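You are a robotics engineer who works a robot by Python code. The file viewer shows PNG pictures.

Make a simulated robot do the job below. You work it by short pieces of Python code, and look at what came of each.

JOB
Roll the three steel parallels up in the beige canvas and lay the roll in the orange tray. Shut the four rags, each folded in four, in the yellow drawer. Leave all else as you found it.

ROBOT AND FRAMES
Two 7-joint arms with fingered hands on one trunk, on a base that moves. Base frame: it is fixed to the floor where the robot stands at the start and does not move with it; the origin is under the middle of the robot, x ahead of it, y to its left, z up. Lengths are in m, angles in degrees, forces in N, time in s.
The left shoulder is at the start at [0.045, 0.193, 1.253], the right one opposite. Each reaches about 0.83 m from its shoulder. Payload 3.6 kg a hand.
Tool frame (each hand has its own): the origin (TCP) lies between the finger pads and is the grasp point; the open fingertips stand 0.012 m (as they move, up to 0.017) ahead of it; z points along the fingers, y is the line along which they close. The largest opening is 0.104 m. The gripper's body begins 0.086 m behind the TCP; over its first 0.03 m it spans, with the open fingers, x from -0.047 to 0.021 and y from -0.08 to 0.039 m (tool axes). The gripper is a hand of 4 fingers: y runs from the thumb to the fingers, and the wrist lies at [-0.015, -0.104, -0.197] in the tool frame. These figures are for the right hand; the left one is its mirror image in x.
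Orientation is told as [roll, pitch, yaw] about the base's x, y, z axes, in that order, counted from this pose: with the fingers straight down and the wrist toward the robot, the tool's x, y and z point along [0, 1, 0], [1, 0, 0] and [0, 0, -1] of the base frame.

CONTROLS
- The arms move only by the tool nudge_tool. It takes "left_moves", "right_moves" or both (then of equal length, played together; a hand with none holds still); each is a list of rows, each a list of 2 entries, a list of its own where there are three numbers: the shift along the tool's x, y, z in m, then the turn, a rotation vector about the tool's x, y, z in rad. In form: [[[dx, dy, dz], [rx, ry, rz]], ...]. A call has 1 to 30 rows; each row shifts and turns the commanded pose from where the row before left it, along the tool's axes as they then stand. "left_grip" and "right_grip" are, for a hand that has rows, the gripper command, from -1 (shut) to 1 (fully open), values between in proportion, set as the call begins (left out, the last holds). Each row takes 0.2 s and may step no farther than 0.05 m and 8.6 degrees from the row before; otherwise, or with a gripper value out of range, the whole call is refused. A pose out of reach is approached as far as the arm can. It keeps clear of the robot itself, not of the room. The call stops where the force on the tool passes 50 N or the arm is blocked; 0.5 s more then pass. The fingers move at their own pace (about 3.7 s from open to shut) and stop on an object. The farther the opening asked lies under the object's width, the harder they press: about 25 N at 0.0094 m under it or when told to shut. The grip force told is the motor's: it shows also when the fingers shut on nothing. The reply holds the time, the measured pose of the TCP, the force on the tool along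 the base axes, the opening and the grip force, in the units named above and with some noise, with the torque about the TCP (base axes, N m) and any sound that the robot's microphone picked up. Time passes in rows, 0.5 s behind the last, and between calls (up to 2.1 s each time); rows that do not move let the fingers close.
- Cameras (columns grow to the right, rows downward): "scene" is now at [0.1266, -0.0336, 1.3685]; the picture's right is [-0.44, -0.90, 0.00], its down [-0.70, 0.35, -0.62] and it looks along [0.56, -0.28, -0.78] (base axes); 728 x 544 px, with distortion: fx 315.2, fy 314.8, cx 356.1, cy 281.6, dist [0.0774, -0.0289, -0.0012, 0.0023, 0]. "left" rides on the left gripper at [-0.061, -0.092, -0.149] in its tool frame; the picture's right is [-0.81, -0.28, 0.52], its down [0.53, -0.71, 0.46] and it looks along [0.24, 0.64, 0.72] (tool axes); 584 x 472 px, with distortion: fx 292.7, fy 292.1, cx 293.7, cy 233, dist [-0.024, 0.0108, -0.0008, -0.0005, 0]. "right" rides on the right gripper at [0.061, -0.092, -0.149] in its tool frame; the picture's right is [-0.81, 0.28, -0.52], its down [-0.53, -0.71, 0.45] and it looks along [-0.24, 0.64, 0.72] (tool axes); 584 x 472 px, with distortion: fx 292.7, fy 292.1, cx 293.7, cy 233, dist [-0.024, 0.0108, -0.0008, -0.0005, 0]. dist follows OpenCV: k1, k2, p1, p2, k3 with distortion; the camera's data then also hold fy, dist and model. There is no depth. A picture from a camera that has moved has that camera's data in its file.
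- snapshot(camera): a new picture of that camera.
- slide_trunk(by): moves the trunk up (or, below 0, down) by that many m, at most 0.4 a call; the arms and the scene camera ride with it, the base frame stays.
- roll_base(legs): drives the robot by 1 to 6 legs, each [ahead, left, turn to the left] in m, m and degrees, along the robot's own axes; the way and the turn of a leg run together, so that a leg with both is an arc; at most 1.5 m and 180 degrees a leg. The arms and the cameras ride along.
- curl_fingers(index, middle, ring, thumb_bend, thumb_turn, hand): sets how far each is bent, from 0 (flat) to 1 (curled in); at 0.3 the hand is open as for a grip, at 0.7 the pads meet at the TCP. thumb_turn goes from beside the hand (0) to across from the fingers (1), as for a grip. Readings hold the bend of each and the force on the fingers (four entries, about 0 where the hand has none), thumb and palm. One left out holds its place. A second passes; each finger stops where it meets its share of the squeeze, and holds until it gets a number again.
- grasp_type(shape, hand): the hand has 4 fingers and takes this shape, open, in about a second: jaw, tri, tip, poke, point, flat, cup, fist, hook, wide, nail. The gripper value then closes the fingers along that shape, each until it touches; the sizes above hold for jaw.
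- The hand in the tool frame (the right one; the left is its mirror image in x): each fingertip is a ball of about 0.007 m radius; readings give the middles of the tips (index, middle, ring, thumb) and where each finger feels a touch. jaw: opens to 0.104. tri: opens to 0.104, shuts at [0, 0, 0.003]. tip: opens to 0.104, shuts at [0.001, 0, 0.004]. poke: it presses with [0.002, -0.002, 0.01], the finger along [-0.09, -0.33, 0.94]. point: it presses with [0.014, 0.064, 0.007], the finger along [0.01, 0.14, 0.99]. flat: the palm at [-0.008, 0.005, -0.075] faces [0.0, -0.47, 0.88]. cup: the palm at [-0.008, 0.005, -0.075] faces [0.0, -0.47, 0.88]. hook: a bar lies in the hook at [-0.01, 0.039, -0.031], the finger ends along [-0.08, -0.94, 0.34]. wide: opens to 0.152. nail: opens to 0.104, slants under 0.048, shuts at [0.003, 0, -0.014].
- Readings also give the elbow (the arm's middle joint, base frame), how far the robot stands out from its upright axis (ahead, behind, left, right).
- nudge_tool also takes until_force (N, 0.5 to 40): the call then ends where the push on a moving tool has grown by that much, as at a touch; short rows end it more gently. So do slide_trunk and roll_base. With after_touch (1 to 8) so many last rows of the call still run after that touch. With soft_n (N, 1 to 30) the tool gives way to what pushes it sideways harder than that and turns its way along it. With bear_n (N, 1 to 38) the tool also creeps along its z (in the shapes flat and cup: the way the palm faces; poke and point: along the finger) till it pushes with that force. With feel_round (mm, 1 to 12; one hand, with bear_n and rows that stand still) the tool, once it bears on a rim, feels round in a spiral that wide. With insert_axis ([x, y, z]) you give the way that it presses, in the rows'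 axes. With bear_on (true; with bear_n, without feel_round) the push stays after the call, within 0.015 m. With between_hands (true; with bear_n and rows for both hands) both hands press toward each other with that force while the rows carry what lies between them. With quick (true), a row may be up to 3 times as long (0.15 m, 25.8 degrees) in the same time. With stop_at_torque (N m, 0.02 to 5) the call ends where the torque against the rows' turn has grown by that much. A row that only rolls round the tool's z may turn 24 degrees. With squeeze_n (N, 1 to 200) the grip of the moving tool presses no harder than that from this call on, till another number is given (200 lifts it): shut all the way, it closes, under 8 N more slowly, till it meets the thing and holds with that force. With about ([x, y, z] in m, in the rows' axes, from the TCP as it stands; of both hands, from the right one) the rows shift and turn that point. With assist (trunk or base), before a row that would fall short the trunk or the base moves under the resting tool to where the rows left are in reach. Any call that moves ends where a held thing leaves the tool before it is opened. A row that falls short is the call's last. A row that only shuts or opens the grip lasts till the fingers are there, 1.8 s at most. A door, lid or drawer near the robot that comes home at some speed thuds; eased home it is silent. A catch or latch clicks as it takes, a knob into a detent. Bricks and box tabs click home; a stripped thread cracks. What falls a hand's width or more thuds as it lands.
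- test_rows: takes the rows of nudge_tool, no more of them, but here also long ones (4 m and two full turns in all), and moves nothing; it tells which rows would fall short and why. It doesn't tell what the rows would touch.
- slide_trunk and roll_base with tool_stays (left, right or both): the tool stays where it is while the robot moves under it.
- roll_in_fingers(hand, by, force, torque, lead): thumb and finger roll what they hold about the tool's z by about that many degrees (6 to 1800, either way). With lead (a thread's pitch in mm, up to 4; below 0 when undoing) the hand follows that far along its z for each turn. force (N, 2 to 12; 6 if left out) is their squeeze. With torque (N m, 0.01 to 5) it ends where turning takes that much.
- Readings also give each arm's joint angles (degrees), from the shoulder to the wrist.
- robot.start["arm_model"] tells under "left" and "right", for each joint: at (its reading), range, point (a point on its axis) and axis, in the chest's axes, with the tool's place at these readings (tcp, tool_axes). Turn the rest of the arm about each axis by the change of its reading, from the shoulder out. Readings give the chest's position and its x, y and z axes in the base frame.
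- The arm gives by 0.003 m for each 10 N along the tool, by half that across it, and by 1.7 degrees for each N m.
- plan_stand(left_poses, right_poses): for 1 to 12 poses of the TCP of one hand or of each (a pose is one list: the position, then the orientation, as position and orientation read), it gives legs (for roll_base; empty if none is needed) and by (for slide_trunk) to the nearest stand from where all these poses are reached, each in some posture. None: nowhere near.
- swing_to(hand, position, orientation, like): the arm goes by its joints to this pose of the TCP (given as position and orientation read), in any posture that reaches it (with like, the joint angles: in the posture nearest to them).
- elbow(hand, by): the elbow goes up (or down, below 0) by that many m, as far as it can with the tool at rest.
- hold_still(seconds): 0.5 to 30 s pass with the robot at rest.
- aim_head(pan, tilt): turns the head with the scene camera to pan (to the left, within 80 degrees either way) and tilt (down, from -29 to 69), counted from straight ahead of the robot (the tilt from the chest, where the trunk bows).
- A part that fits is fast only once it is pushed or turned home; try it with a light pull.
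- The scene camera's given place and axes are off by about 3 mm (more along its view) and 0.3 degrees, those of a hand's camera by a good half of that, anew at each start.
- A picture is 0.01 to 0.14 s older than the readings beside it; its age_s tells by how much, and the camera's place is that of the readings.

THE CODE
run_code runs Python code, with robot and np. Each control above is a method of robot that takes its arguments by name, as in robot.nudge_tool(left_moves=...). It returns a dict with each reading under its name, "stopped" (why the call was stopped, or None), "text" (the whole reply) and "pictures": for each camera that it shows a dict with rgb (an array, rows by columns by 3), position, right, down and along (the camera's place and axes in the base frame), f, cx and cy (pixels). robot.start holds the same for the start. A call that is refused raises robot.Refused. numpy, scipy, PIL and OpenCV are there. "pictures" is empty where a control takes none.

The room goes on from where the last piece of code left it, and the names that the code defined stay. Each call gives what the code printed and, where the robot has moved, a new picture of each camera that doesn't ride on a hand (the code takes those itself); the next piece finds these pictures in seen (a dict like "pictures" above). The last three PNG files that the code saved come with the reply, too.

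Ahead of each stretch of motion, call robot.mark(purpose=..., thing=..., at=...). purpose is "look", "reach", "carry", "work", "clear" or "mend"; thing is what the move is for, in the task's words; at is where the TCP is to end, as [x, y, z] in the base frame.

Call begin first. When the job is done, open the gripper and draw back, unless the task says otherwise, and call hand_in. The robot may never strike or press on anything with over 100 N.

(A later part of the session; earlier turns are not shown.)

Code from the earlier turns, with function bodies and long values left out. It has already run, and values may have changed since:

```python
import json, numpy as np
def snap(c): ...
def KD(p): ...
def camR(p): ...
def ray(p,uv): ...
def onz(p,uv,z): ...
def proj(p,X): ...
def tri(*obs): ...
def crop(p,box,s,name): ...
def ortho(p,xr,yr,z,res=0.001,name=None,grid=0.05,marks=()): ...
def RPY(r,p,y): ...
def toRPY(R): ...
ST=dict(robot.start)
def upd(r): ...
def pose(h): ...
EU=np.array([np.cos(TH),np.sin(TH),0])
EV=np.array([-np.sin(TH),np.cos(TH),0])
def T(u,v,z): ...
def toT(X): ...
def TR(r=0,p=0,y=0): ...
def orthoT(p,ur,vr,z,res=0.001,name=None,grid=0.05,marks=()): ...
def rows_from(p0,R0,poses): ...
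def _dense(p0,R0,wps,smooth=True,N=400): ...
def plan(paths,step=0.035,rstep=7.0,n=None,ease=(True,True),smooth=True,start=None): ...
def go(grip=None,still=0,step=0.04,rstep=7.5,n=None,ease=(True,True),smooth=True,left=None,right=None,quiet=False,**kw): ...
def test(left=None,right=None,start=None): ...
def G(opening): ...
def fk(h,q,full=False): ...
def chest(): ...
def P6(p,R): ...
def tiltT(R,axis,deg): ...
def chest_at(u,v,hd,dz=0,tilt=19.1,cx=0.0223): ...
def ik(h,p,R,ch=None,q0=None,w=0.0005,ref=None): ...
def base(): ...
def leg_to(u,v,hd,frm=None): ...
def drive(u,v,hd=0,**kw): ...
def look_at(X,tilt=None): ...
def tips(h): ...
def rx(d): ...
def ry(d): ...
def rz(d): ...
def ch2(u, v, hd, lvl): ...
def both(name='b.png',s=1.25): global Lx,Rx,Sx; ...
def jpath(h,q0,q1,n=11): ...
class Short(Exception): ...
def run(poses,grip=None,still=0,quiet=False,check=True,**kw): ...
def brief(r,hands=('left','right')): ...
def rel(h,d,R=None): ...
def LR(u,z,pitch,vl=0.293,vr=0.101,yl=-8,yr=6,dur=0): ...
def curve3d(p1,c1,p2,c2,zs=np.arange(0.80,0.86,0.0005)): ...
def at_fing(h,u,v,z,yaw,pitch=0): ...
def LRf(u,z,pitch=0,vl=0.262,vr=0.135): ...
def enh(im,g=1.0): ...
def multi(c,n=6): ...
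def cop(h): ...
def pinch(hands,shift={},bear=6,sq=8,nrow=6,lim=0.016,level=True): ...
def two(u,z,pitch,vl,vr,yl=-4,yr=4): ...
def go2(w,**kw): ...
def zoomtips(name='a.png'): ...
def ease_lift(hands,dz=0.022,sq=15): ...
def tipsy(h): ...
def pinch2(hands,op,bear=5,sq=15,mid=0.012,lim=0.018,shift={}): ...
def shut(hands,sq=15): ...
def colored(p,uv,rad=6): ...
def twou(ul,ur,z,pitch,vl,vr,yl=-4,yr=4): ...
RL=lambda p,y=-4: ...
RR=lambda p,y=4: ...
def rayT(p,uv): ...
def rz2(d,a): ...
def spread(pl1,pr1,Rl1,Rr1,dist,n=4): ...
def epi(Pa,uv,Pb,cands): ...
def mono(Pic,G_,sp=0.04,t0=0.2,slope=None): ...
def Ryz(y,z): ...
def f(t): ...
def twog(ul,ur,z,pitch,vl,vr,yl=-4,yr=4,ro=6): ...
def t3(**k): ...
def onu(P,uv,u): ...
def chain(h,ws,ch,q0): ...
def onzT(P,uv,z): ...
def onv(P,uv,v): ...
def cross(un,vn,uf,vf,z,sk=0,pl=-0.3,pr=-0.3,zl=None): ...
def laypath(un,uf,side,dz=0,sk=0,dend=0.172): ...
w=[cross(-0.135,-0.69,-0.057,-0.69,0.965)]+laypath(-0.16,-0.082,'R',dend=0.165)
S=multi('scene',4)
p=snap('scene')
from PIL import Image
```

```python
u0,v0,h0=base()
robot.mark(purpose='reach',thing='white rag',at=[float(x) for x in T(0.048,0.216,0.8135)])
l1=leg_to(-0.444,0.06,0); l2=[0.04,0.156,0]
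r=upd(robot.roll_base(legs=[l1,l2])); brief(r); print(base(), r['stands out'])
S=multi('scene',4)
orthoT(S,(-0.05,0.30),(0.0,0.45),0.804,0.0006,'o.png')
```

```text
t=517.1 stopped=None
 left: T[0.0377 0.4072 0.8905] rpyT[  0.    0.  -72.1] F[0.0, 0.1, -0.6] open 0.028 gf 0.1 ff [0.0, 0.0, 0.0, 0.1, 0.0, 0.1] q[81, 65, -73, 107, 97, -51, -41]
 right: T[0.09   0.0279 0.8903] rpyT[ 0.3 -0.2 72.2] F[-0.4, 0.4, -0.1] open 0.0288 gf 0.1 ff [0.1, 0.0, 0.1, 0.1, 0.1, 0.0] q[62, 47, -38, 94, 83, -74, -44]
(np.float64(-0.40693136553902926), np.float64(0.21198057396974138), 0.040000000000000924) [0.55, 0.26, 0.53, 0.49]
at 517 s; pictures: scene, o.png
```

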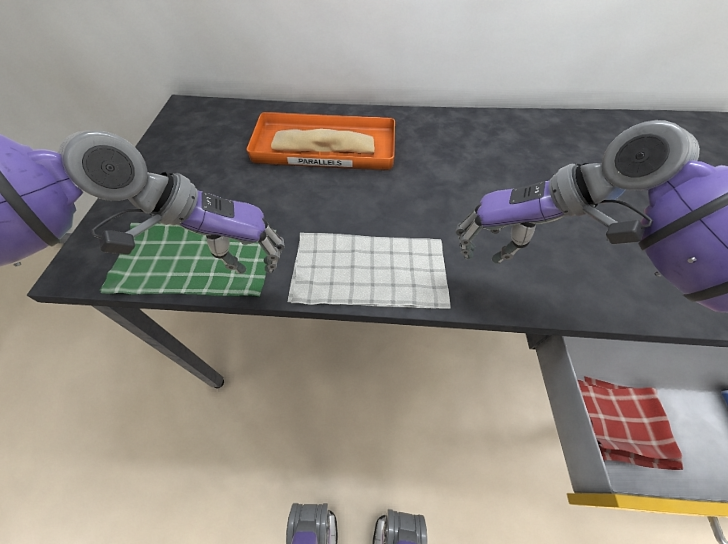

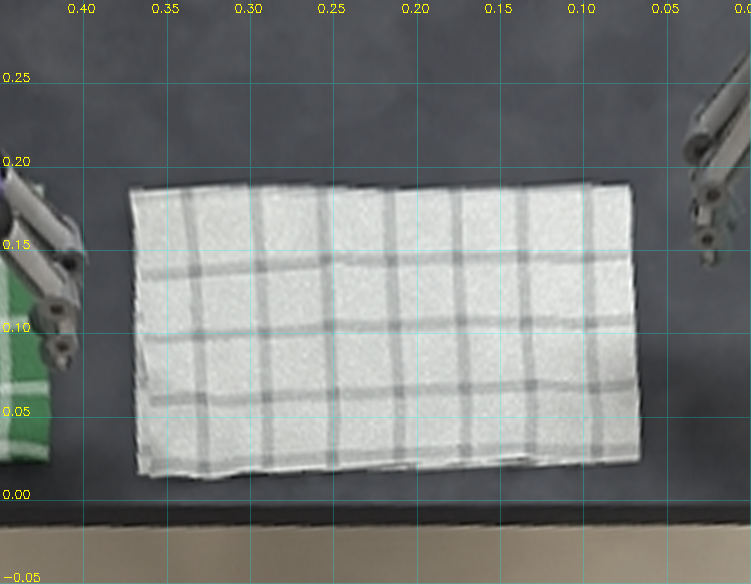

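```python
un,vn,uf,vf,sk=0.052,0.2145,0.155,0.218,1.9
robot.mark(purpose='reach',thing='white rag',at=[float(x) for x in T(un,vn,0.8135)])
r=go2([((T(0.048,0.27,0.875),TR(0,0,-84)),(T(0.145,0.16,0.875),TR(0,0,86))),cross(un,vn,uf,vf,0.84,sk)],grip=G(0.04))
tq0={h:np.array(ST[h+'_wrist_torque']) for h in('left','right')}
r=go2([cross(un,vn,uf,vf,0.8135,sk)])
both('b.png')
```

```text
t=519.0 stopped=None
 left: T[0.0515 0.2152 0.8404] rpyT[  0.1  -0.4 -88.2] F[0.0, 0.5, -0.3] open 0.0389 gf 0.0 ff [0.1, 0.1, 0.1, 0.1, 0.1, 0.0] q[83, 33, -79, 93, 86, -54, -38]
 right: T[0.155  0.219  0.8399] rpyT[ 0.2  0.  91.7] F[-0.1, 0.5, -0.1] open 0.0396 gf 0.0 ff [0.1, 0.0, 0.0, 0.1, 0.0, 0.0] q[79, 11, -50, 55, 77, -75, -65]
t=519.8 stopped=None
 left: T[0.0524 0.2143 0.8136] rpyT[  0.1  -0.4 -88.2] F[-0.1, 0.3, 0.4] open 0.0391 gf 0.0 ff [0.1, 0.1, 0.0, 0.0, 0.0, 0.0] q[80, 32, -79, 90, 85, -52, -41]
 right: T[0.1554 0.218  0.8137] rpyT[-0.3 -0.5 92.1] F[-0.2, 0.6, 0.3] open 0.0398 gf 0.1 ff [0.1, 0.0, 0.1, 0.0, 0.0, 0.0] q[77, 10, -50, 51, 77, -72, -70]
at 520 s; pictures: scene, b.png
```

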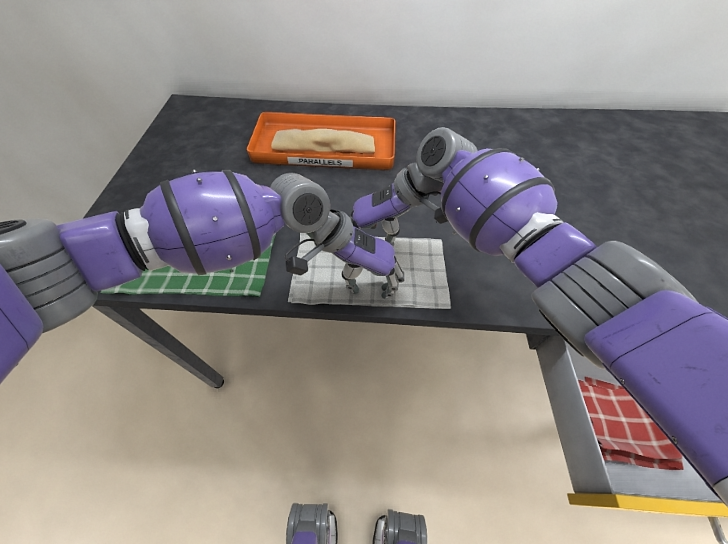

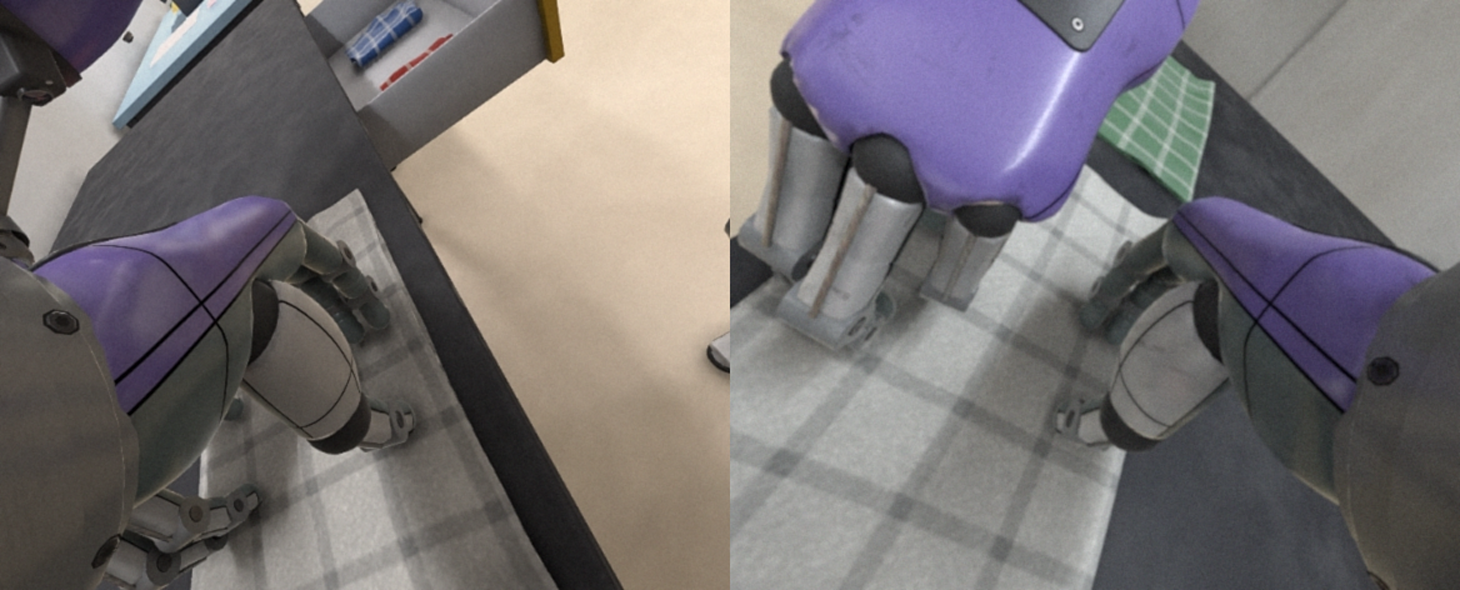

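```python
robot.mark(purpose='work',thing='white rag',at=[float(x) for x in T(un,vn,0.811)])
r=pinch2(['left','right'],0.04,bear=5,mid=0.012)
both('b.png')
```

```text
cop {'left': (-0.0001, -0.0061, -5.7), 'right': (-0.0325, -0.0025, -6.0)} [array([0.0523, 0.2144, 0.8131]), array([0.1553, 0.2183, 0.813 ])]
cop {'left': (-0.0042, -0.0104, -5.3), 'right': (-0.0024, -0.004, -4.3)}
stage1 left [0.0527 0.2142 0.8127] [0.1, -0.3, 4.9] 0.0071 0.3 [[0.0088, 0.0034], [0.0095, 0.0048], [-0.0105, 0.0017]]
stage1 right [0.1549 0.2184 0.8127] [-0.8, 1.0, 4.8] 0.008 0.9 [[0.0087, 0.0025], [0.008, 0.0031], [-0.0099, 0.0022]]
at 524 s; pictures: scene, b.png
```

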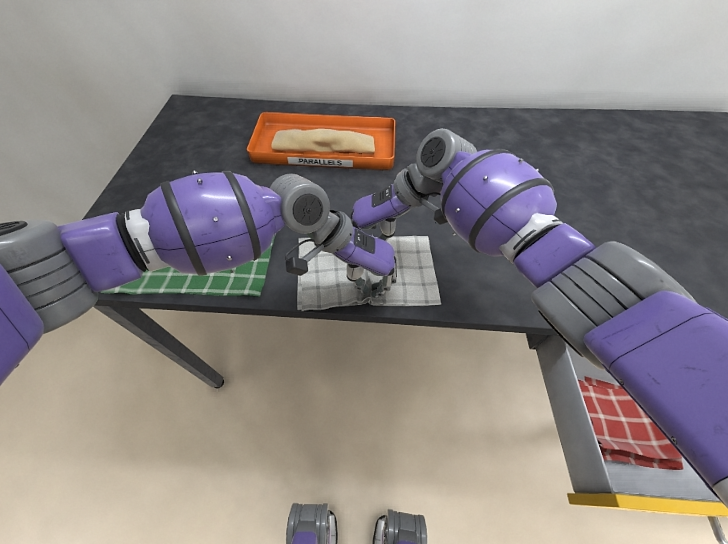

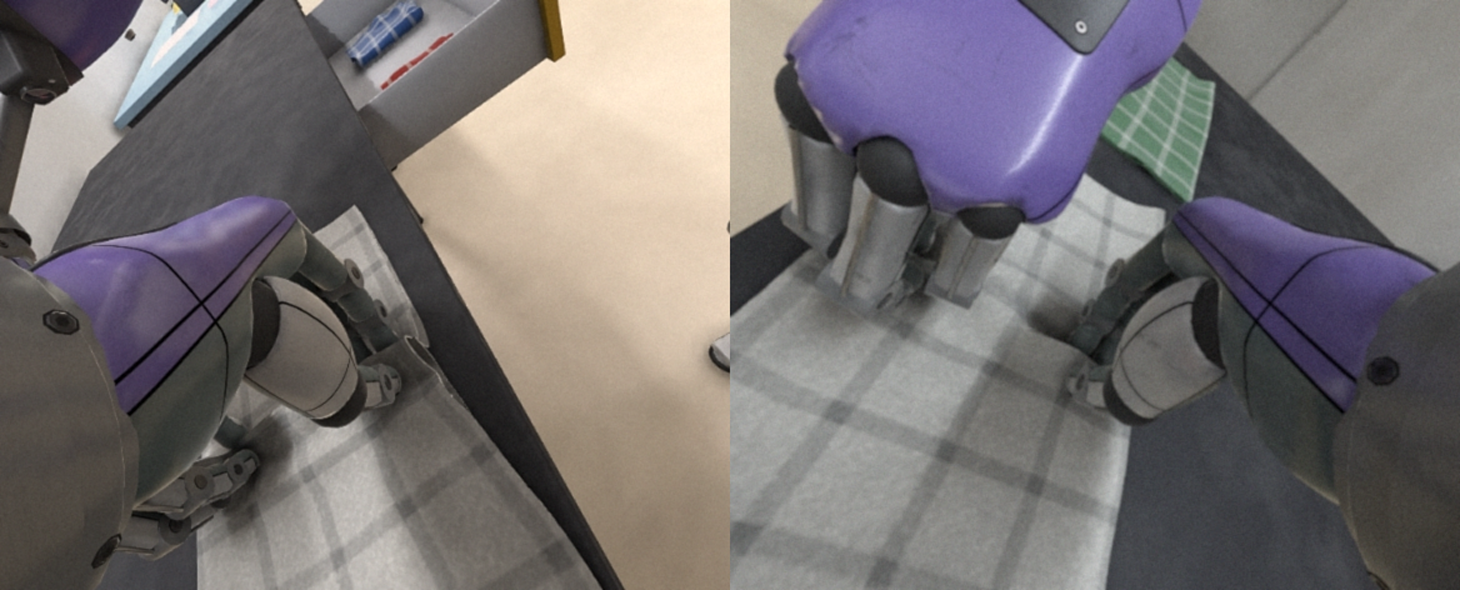

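```python
Lm=multi('left',6); Sm=multi('scene',6)
crop(Lm,(270,230,400,350),7,'c1.png'); crop(Sm,(280,220,460,325),6,'c2.png')
```

```text
at 524 s; pictures: c1.png, c2.png
```

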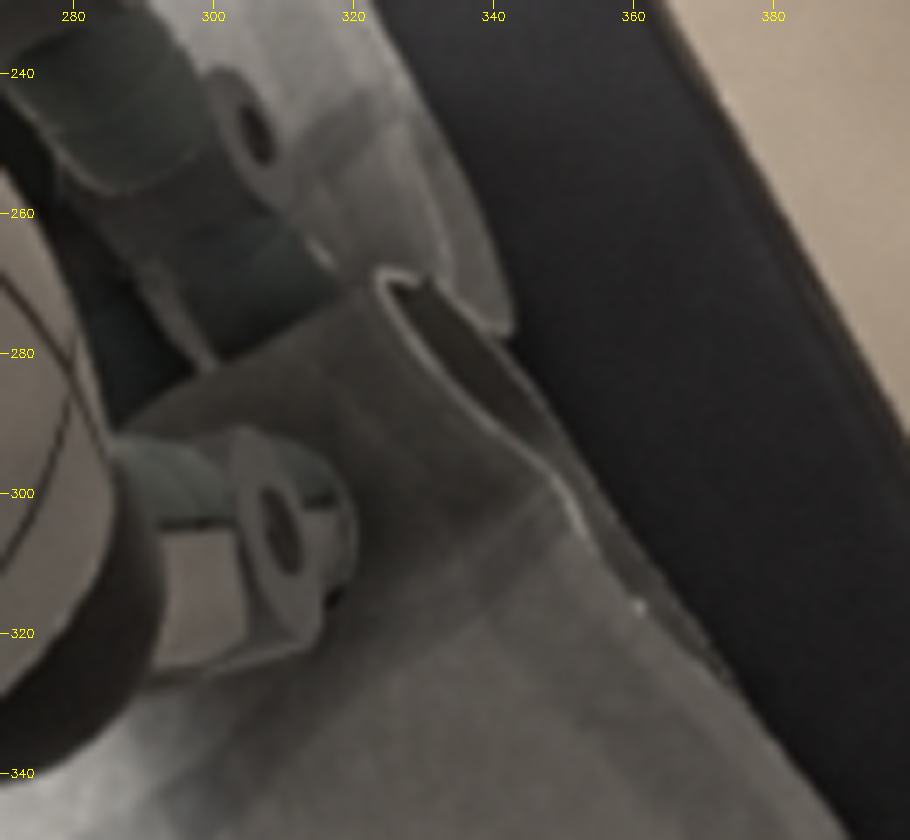

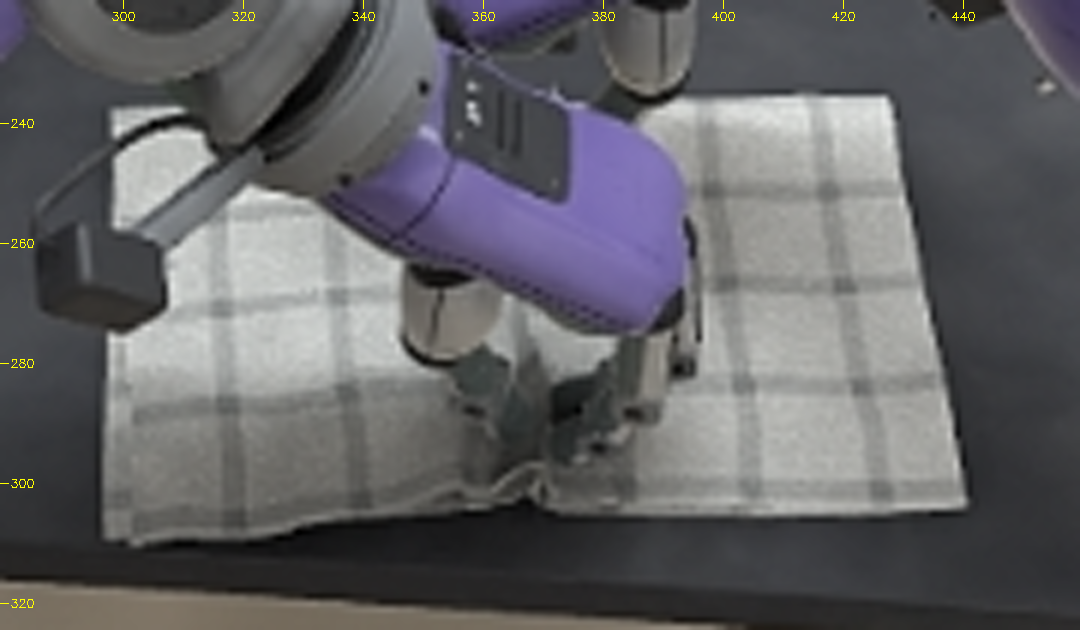

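```python
r=shut(['left','right'])
robot.mark(purpose='work',thing='white rag',at=[float(x) for x in T(un,vn,0.99)])
r=go2([cross(un,vn,uf,vf,0.865,sk)],step=0.02)
both('b.png')
```

```text
shut left [0.0525 0.2151 0.8131] [0.4, 0.3, 2.3] 0.0035 14.9 [[0.0066, 0.0039], [0.0073, 0.0033], [-0.0082, 0.0018]] None
shut right [0.1549 0.2186 0.8124] [-0.9, 0.3, 3.6] 0.0053 14.5 [[0.0071, 0.0031], [0.0072, 0.0035], [-0.0075, 0.0019]] None
t=526.5 stopped=None
 left: T[0.0519 0.214  0.8635] rpyT[ -0.3  -0.4 -88.1] F[0.6, 0.4, -0.9] open 0.0027 gf 15.1 ff [0.0, 0.0, 0.0, 0.0, 0.0, 0.0] q[84, 33, -77, 95, 86, -56, -36]
 right: T[0.1553 0.2178 0.8639] rpyT[ 0.1  0.  91.7] F[-0.4, 0.8, -0.3] open 0.0029 gf 15.7 ff [0.1, 0.0, 0.0, 0.0, 0.0, 0.1] q[80, 12, -49, 59, 77, -77, -62]
at 527 s; pictures: scene, b.png
```

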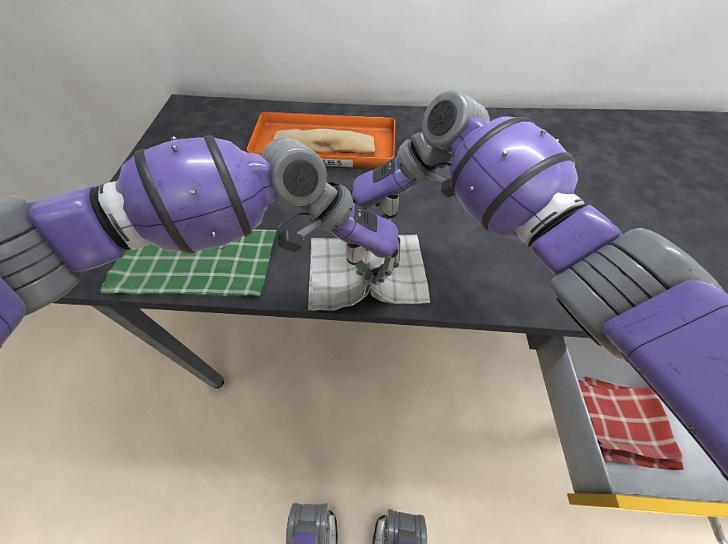

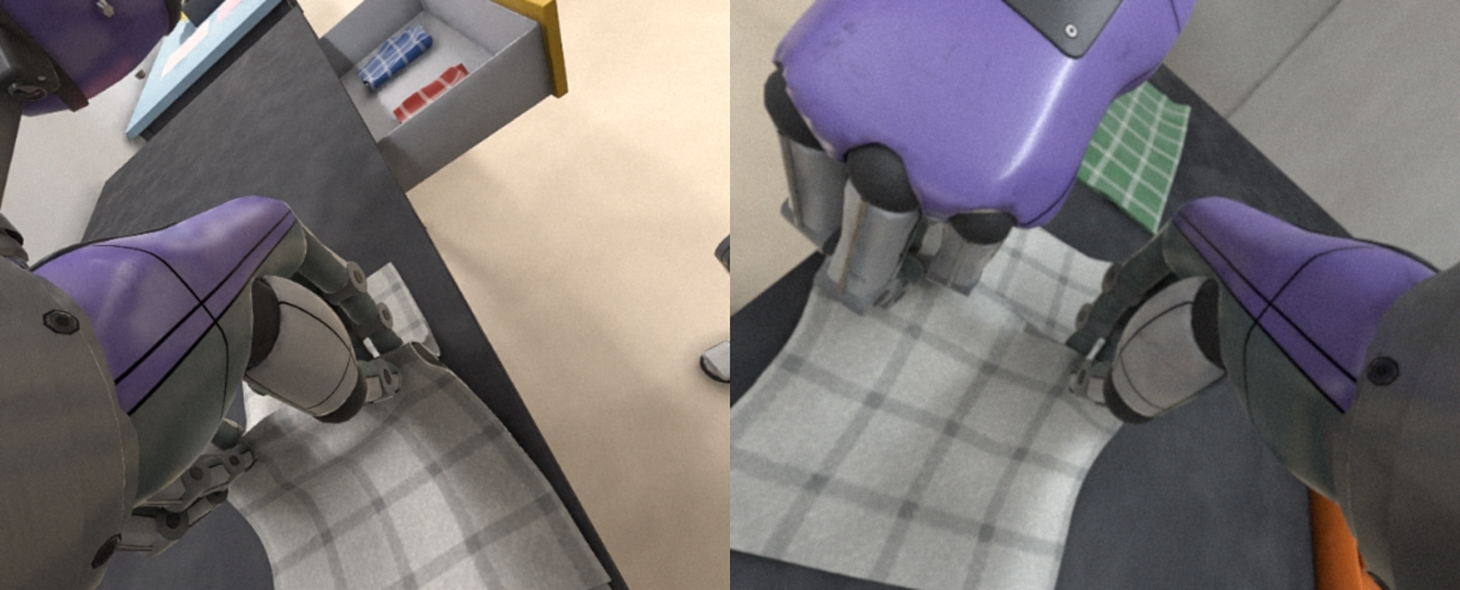

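```python
Lm=multi('left',4); Sm=multi('scene',4)
crop(Sm,(280,220,460,325),6,'c2.png')
r=go2([cross(un,vn,uf,vf,0.99,sk)],step=0.024)
both('b.png')
```

```text
t=528.5 stopped=None
 left: T[0.0516 0.2146 0.99  ] rpyT[ -0.1   0.1 -88.1] F[1.2, 0.3, -1.0] open 0.0025 gf 15.1 ff [0.0, 0.0, 0.1, 0.0, 0.1, 0.0] q[96, 35, -71, 102, 93, -67, -26]
 right: T[0.1556 0.2183 0.9901] rpyT[ 0.1 -0.5 92.1] F[-0.8, 0.7, -0.3] open 0.0029 gf 14.8 ff [0.0, 0.0, 0.0, 0.0, 0.0, 0.0] q[89, 13, -45, 67, 80, -88, -51]
at 529 s; pictures: scene, c2.png, b.png
```

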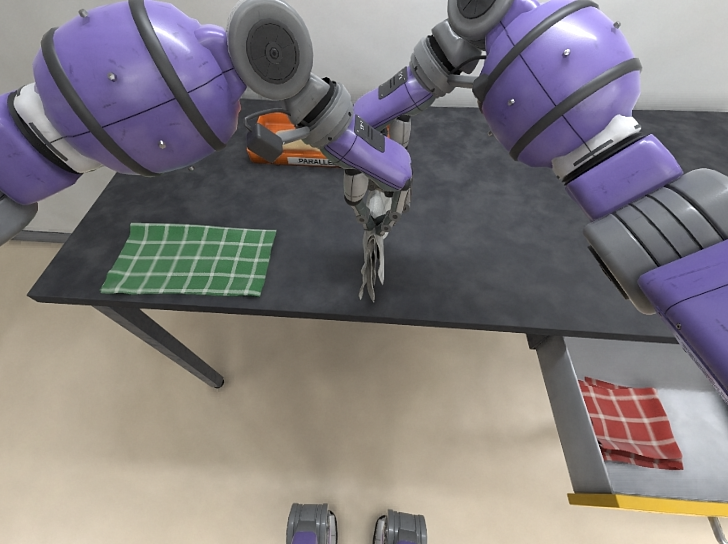

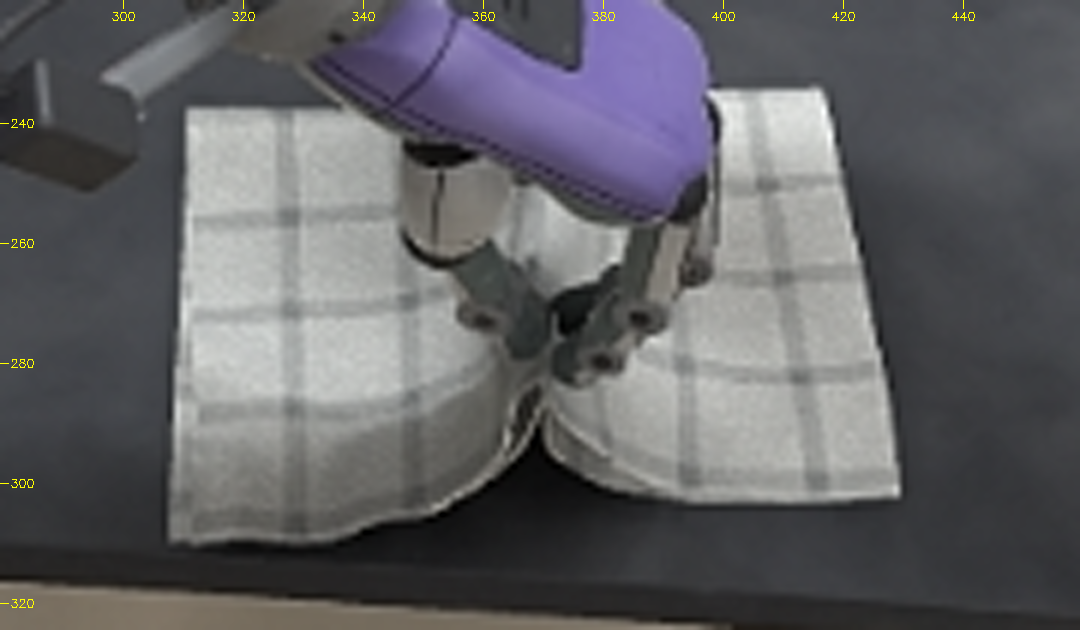

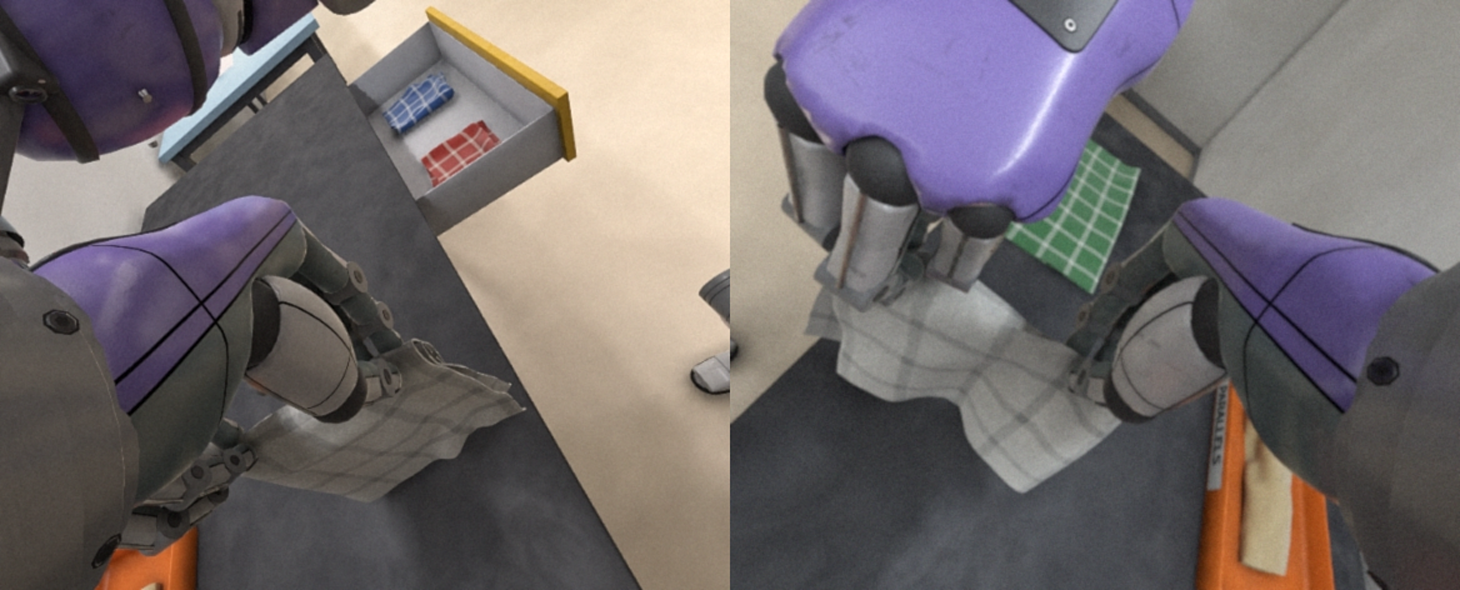

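```python
def shifted(W,du,dv): 
    d=EU*du+EV*dv
    return [((a[0]+d,a[1]),(b[0]+d,b[1])) for a,b in W]
W=[cross(-0.13,-0.09,-0.026,-0.09,0.97)]+laypath(-0.172,-0.068,'L',0.014,dend=0.18)
for a,b in W: print(toT(a[0]).round(3),toT(b[0]).round(3))
bu,bv,_=base()
for tv in(-0.15,-0.2,-0.25):
    Ws=shifted(W,bu+0.444,bv-tv)
    print(tv); 
    try: test(left=[a for a,b in Ws],right=[b for a,b in Ws])
    except Exception as e: print('ERR',e)
```

```text
[-0.13 -0.09  0.97] [-0.026 -0.09   0.97 ]
[-0.172 -0.09   0.865] [-0.068 -0.09   0.865]
[-0.172 -0.13   0.805] [-0.068 -0.13   0.805]
[-0.172 -0.195  0.769] [-0.068 -0.195  0.769]
[-0.172 -0.25   0.725] [-0.068 -0.25   0.725]
[-0.172 -0.33   0.69 ] [-0.068 -0.33   0.69 ]
-0.15
every row is in reach
-0.2
every row is in reach
-0.25
every row is in reach
at 529 s; pictures: scene
```

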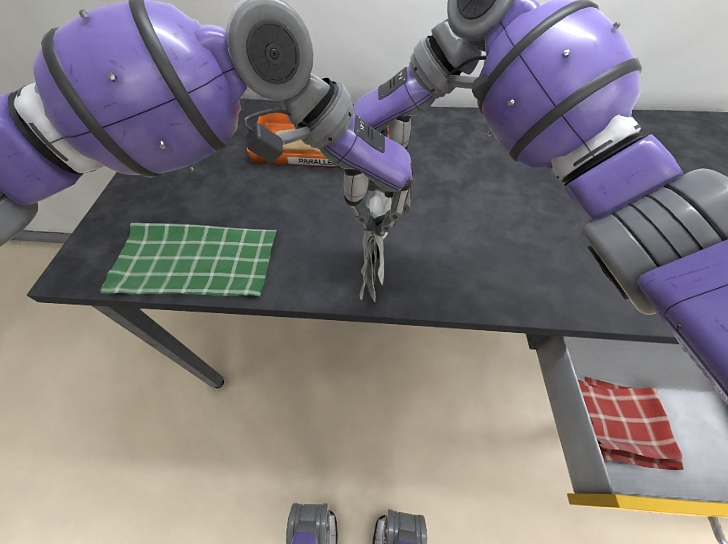

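```python
for tv in(-0.10,-0.12):
    W=[cross(-0.12,-0.095,-0.016,-0.095,0.975)]+laypath(-0.172,-0.068,'L',0.014,dend=0.18)+[cross(-0.172,-0.36,-0.068,-0.36,0.76),cross(-0.15,-0.30,-0.04,-0.38,0.88)]
    Ws=shifted(W,bu+0.444,bv-tv)
    print(tv); test(left=[a for a,b in Ws],right=[b for a,b in Ws])
```

```text
-0.1
every row is in reach
-0.12
every row is in reach
at 529 s; pictures: scene
```

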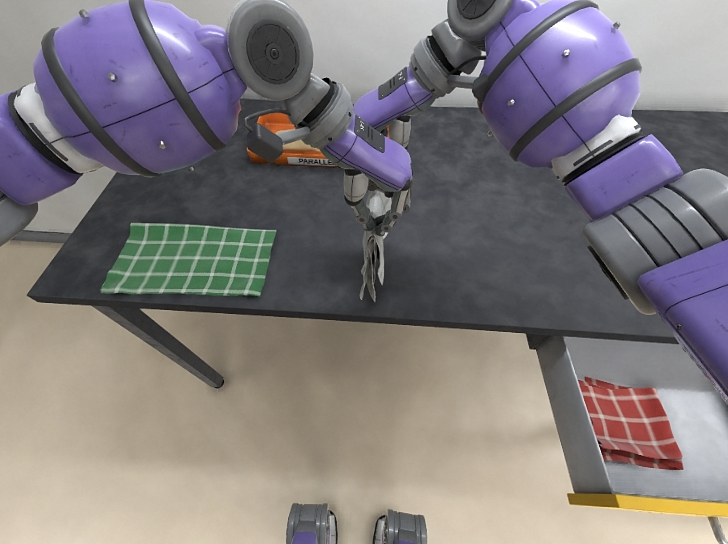

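```python
robot.mark(purpose='carry',thing='white rag',at=[float(x) for x in T(-0.172,-0.33,0.69)])
l1=leg_to(-0.444,0.06,0); l2=[0,-0.17,0]
r=upd(robot.roll_base(legs=[l1,l2])); brief(r); print(base())
both('b.png')
```

```text
t=532.8 stopped=None
 left: T[ 0.015  -0.1094  0.9896] rpyT[ -0.2   0.1 -88.2] F[0.8, 0.1, -0.8] open 0.0025 gf 14.9 ff [0.0, 0.1, 0.0, 0.0, 0.1, 0.0] q[96, 35, -71, 102, 93, -67, -26]
 right: T[ 0.1186 -0.106   0.9899] rpyT[ 0.1 -0.6 92. ] F[-0.8, 0.6, -0.2] open 0.0029 gf 15.0 ff [0.1, 0.0, 0.1, 0.0, 0.1, 0.0] q[88, 14, -45, 68, 80, -88, -51]
(np.float64(-0.4406194355893266), np.float64(-0.1067810516006624), -0.16000000000000014)
at 533 s; pictures: scene, b.png
```

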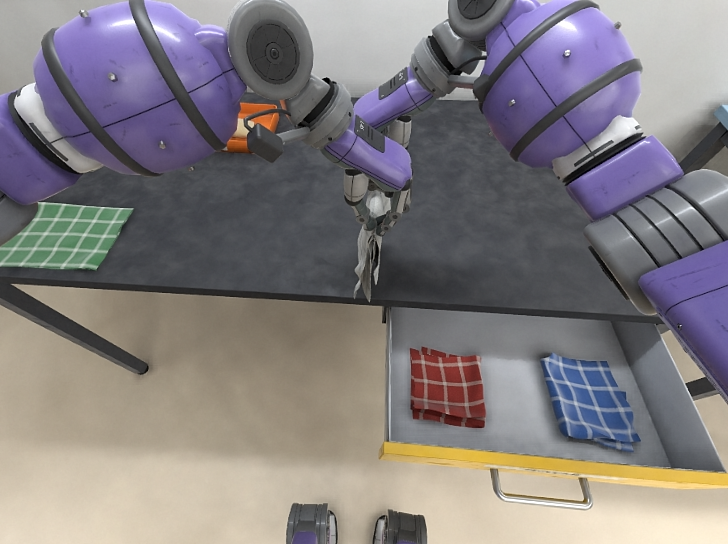

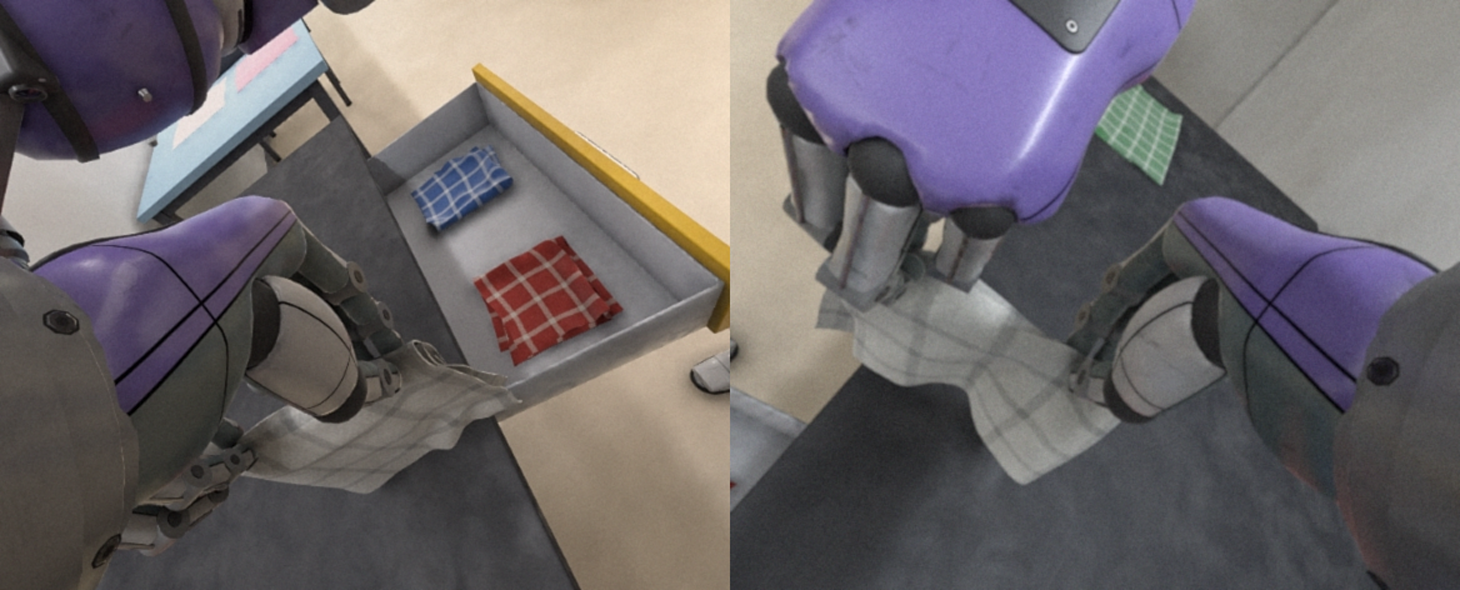

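```python
W=[cross(-0.11,-0.10,-0.006,-0.10,0.98),cross(-0.168,-0.097,-0.064,-0.097,0.94)]+laypath(-0.172,-0.068,'L',0.014,dend=0.18)
W[2]=cross(-0.172,-0.10,-0.068,-0.10,0.87)
r=go2(W,step=0.024)
both('b.png')
```

```text
t=541.0 stopped=None
 left: T[-0.1716 -0.33    0.6899] rpyT[  0.1  -0.1 -90.1] F[0.7, 0.6, -0.7] open 0.0025 gf 15.3 ff [0.1, 0.0, 0.1, 0.0, 0.0, 0.1] q[61, -1, -93, 78, 42, -42, -7]
 right: T[-0.0682 -0.3288  0.6907] rpyT[-0.1 -0.2 90. ] F[-0.5, 0.5, -0.2] open 0.0029 gf 15.0 ff [0.1, 0.0, 0.0, 0.0, 0.0, 0.0] q[40, 48, -43, 85, 89, -60, -84]
at 541 s; pictures: scene, b.png
```

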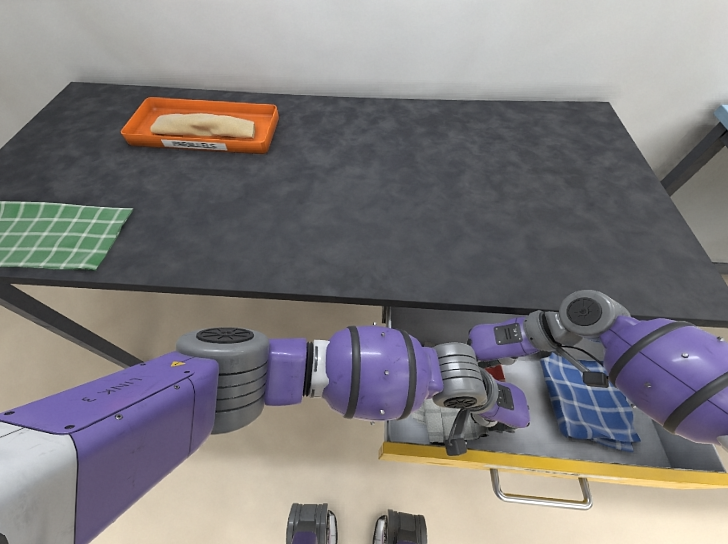

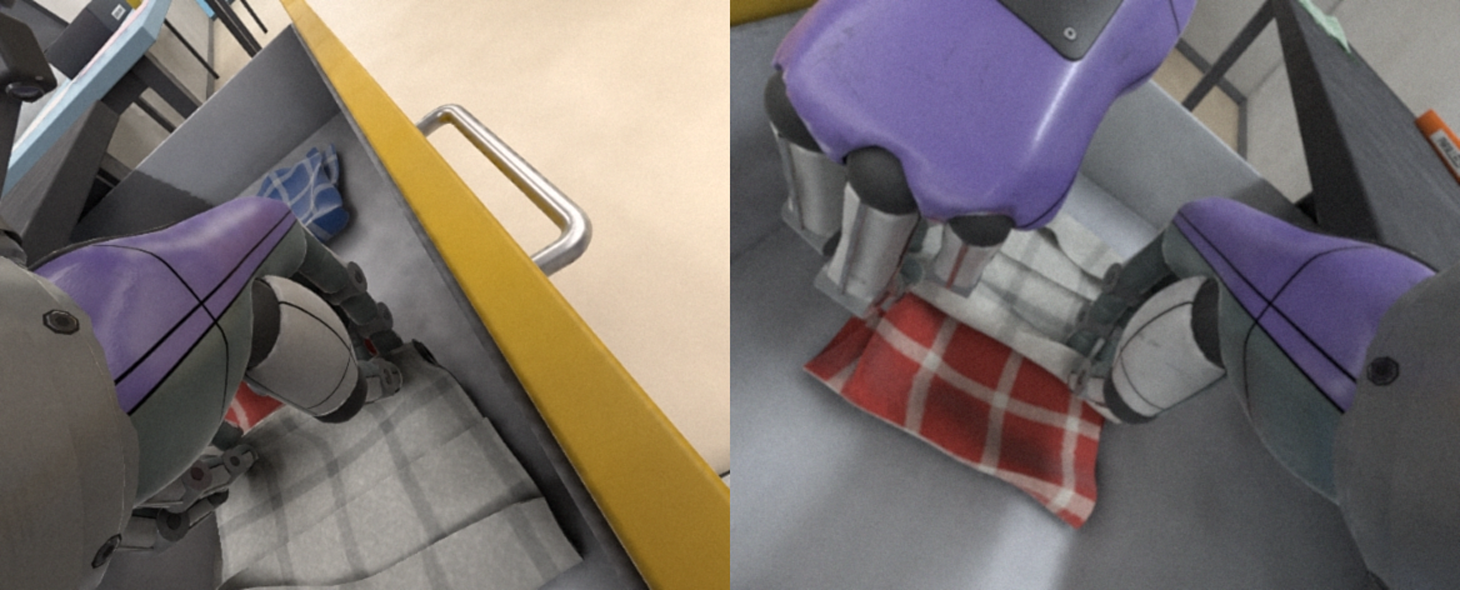

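```python
Lm=multi('left',6); Rm=multi('right',6); Sm=multi('scene',6)
crop(Lm,(150,230,520,472),3,'c1.png'); crop(Rm,(40,140,360,440),3.4,'c2.png')
orthoT(Rm,(-0.25,0.02),(-0.46,-0.12),0.66,0.0005,'o.png')
```

```text
at 541 s; pictures: c1.png, c2.png, o.png
```

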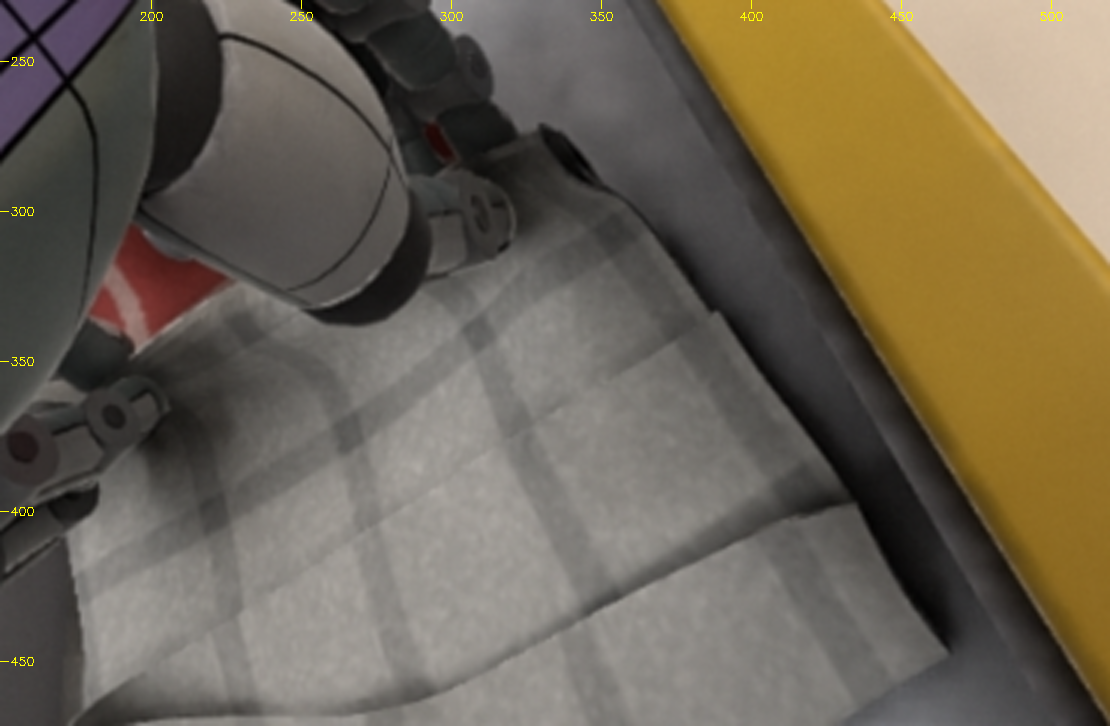

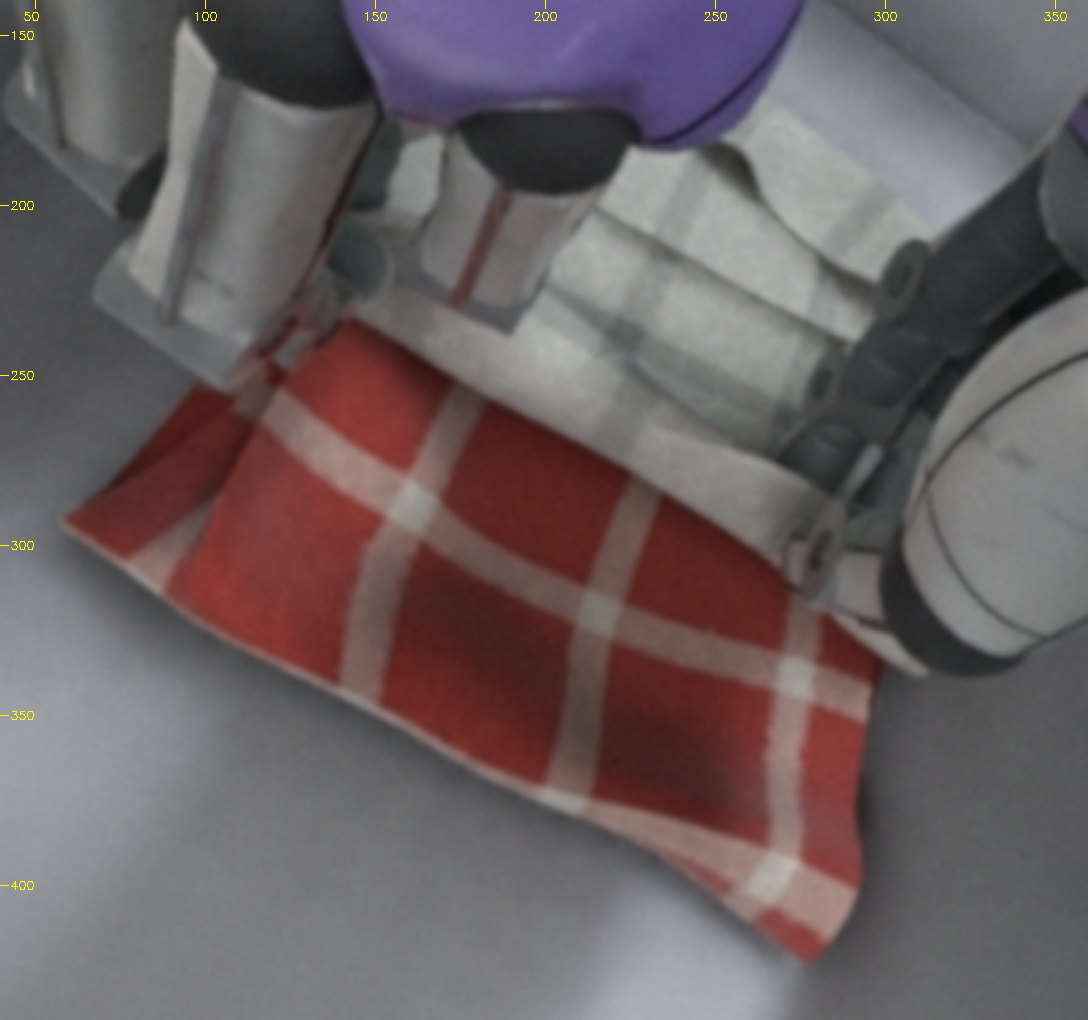

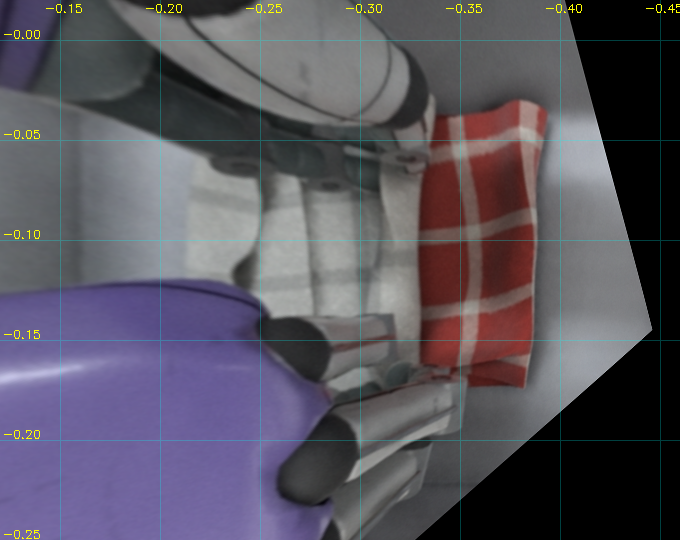

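```python
robot.mark(purpose='mend',thing='white rag',at=[float(x) for x in T(-0.168,-0.30,0.85)])
r=go2([cross(-0.171,-0.305,-0.067,-0.305,0.735),cross(-0.169,-0.29,-0.065,-0.29,0.79),cross(-0.168,-0.30,-0.064,-0.30,0.85)],step=0.022)
both('b.png')
```

```text
t=543.2 stopped=None
 left: T[-0.167  -0.2989  0.8501] rpyT[  0.1  -0.6 -89.9] F[0.4, 0.4, -0.9] open 0.0025 gf 15.5 ff [0.1, 0.0, 0.0, 0.1, 0.0, 0.0] q[72, 7, -84, 109, 46, -64, 6]
 right: T[-0.0639 -0.3005  0.8503] rpyT[-0.1 -0.2 90. ] F[-0.2, 0.4, -0.4] open 0.0029 gf 14.6 ff [0.0, 0.1, 0.0, 0.1, 0.1, 0.0] q[48, 59, -39, 111, 91, -68, -59]
at 543 s; pictures: scene, b.png
```

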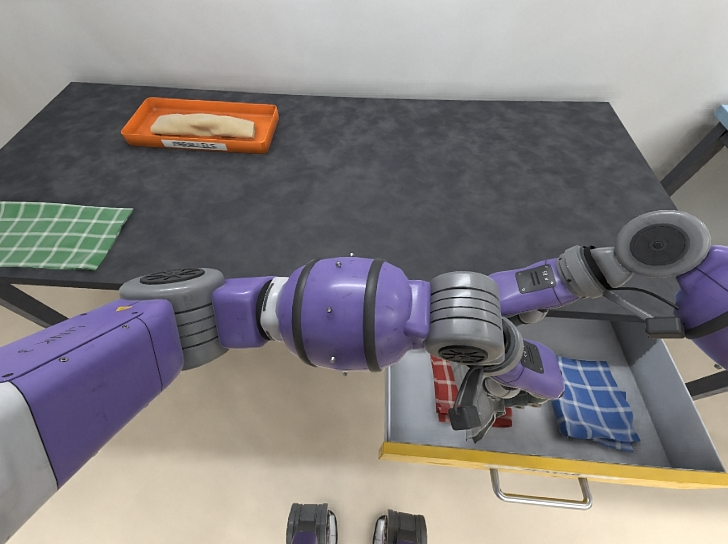

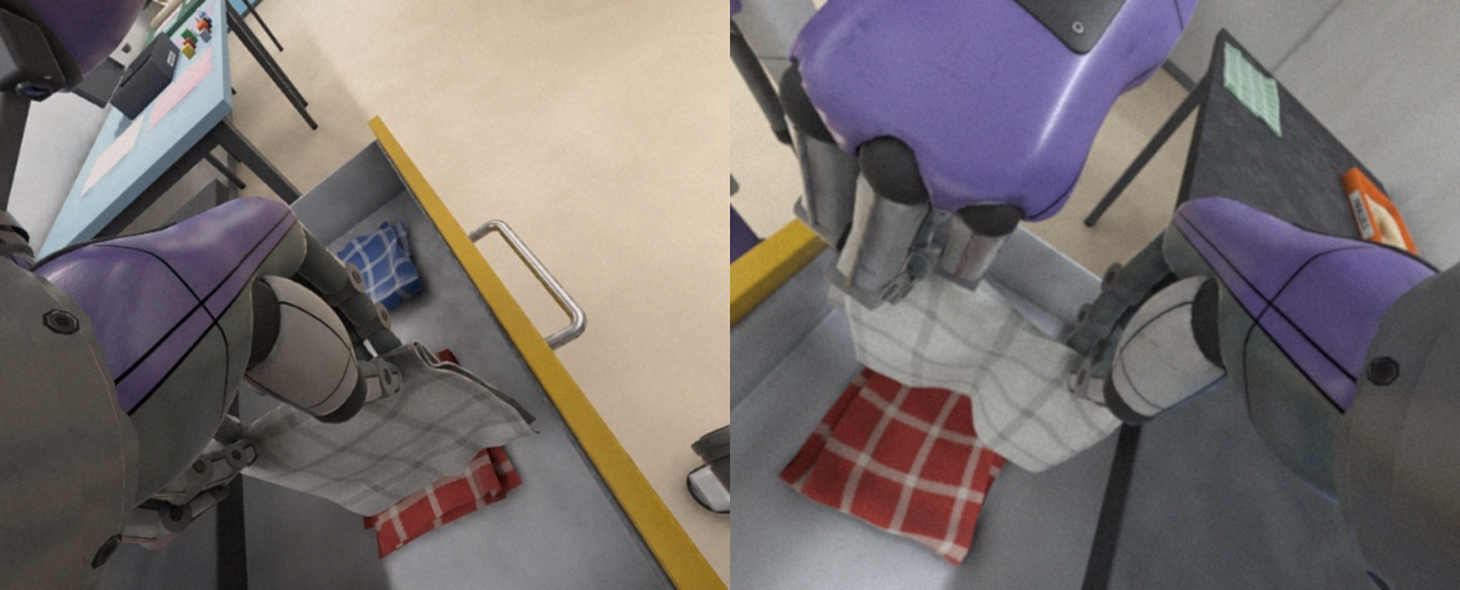

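```python
Lw=multi('left',6); Rw=multi('right',6); Sw=multi('scene',6)
crop(Lw,(170,240,460,460),3.6,'c1.png'); crop(Rw,(30,200,330,460),3.5,'c2.png'); crop(Sw,(410,330,570,460),6,'c3.png')
```

```text
at 545 s; pictures: c1.png, c2.png, c3.png
```

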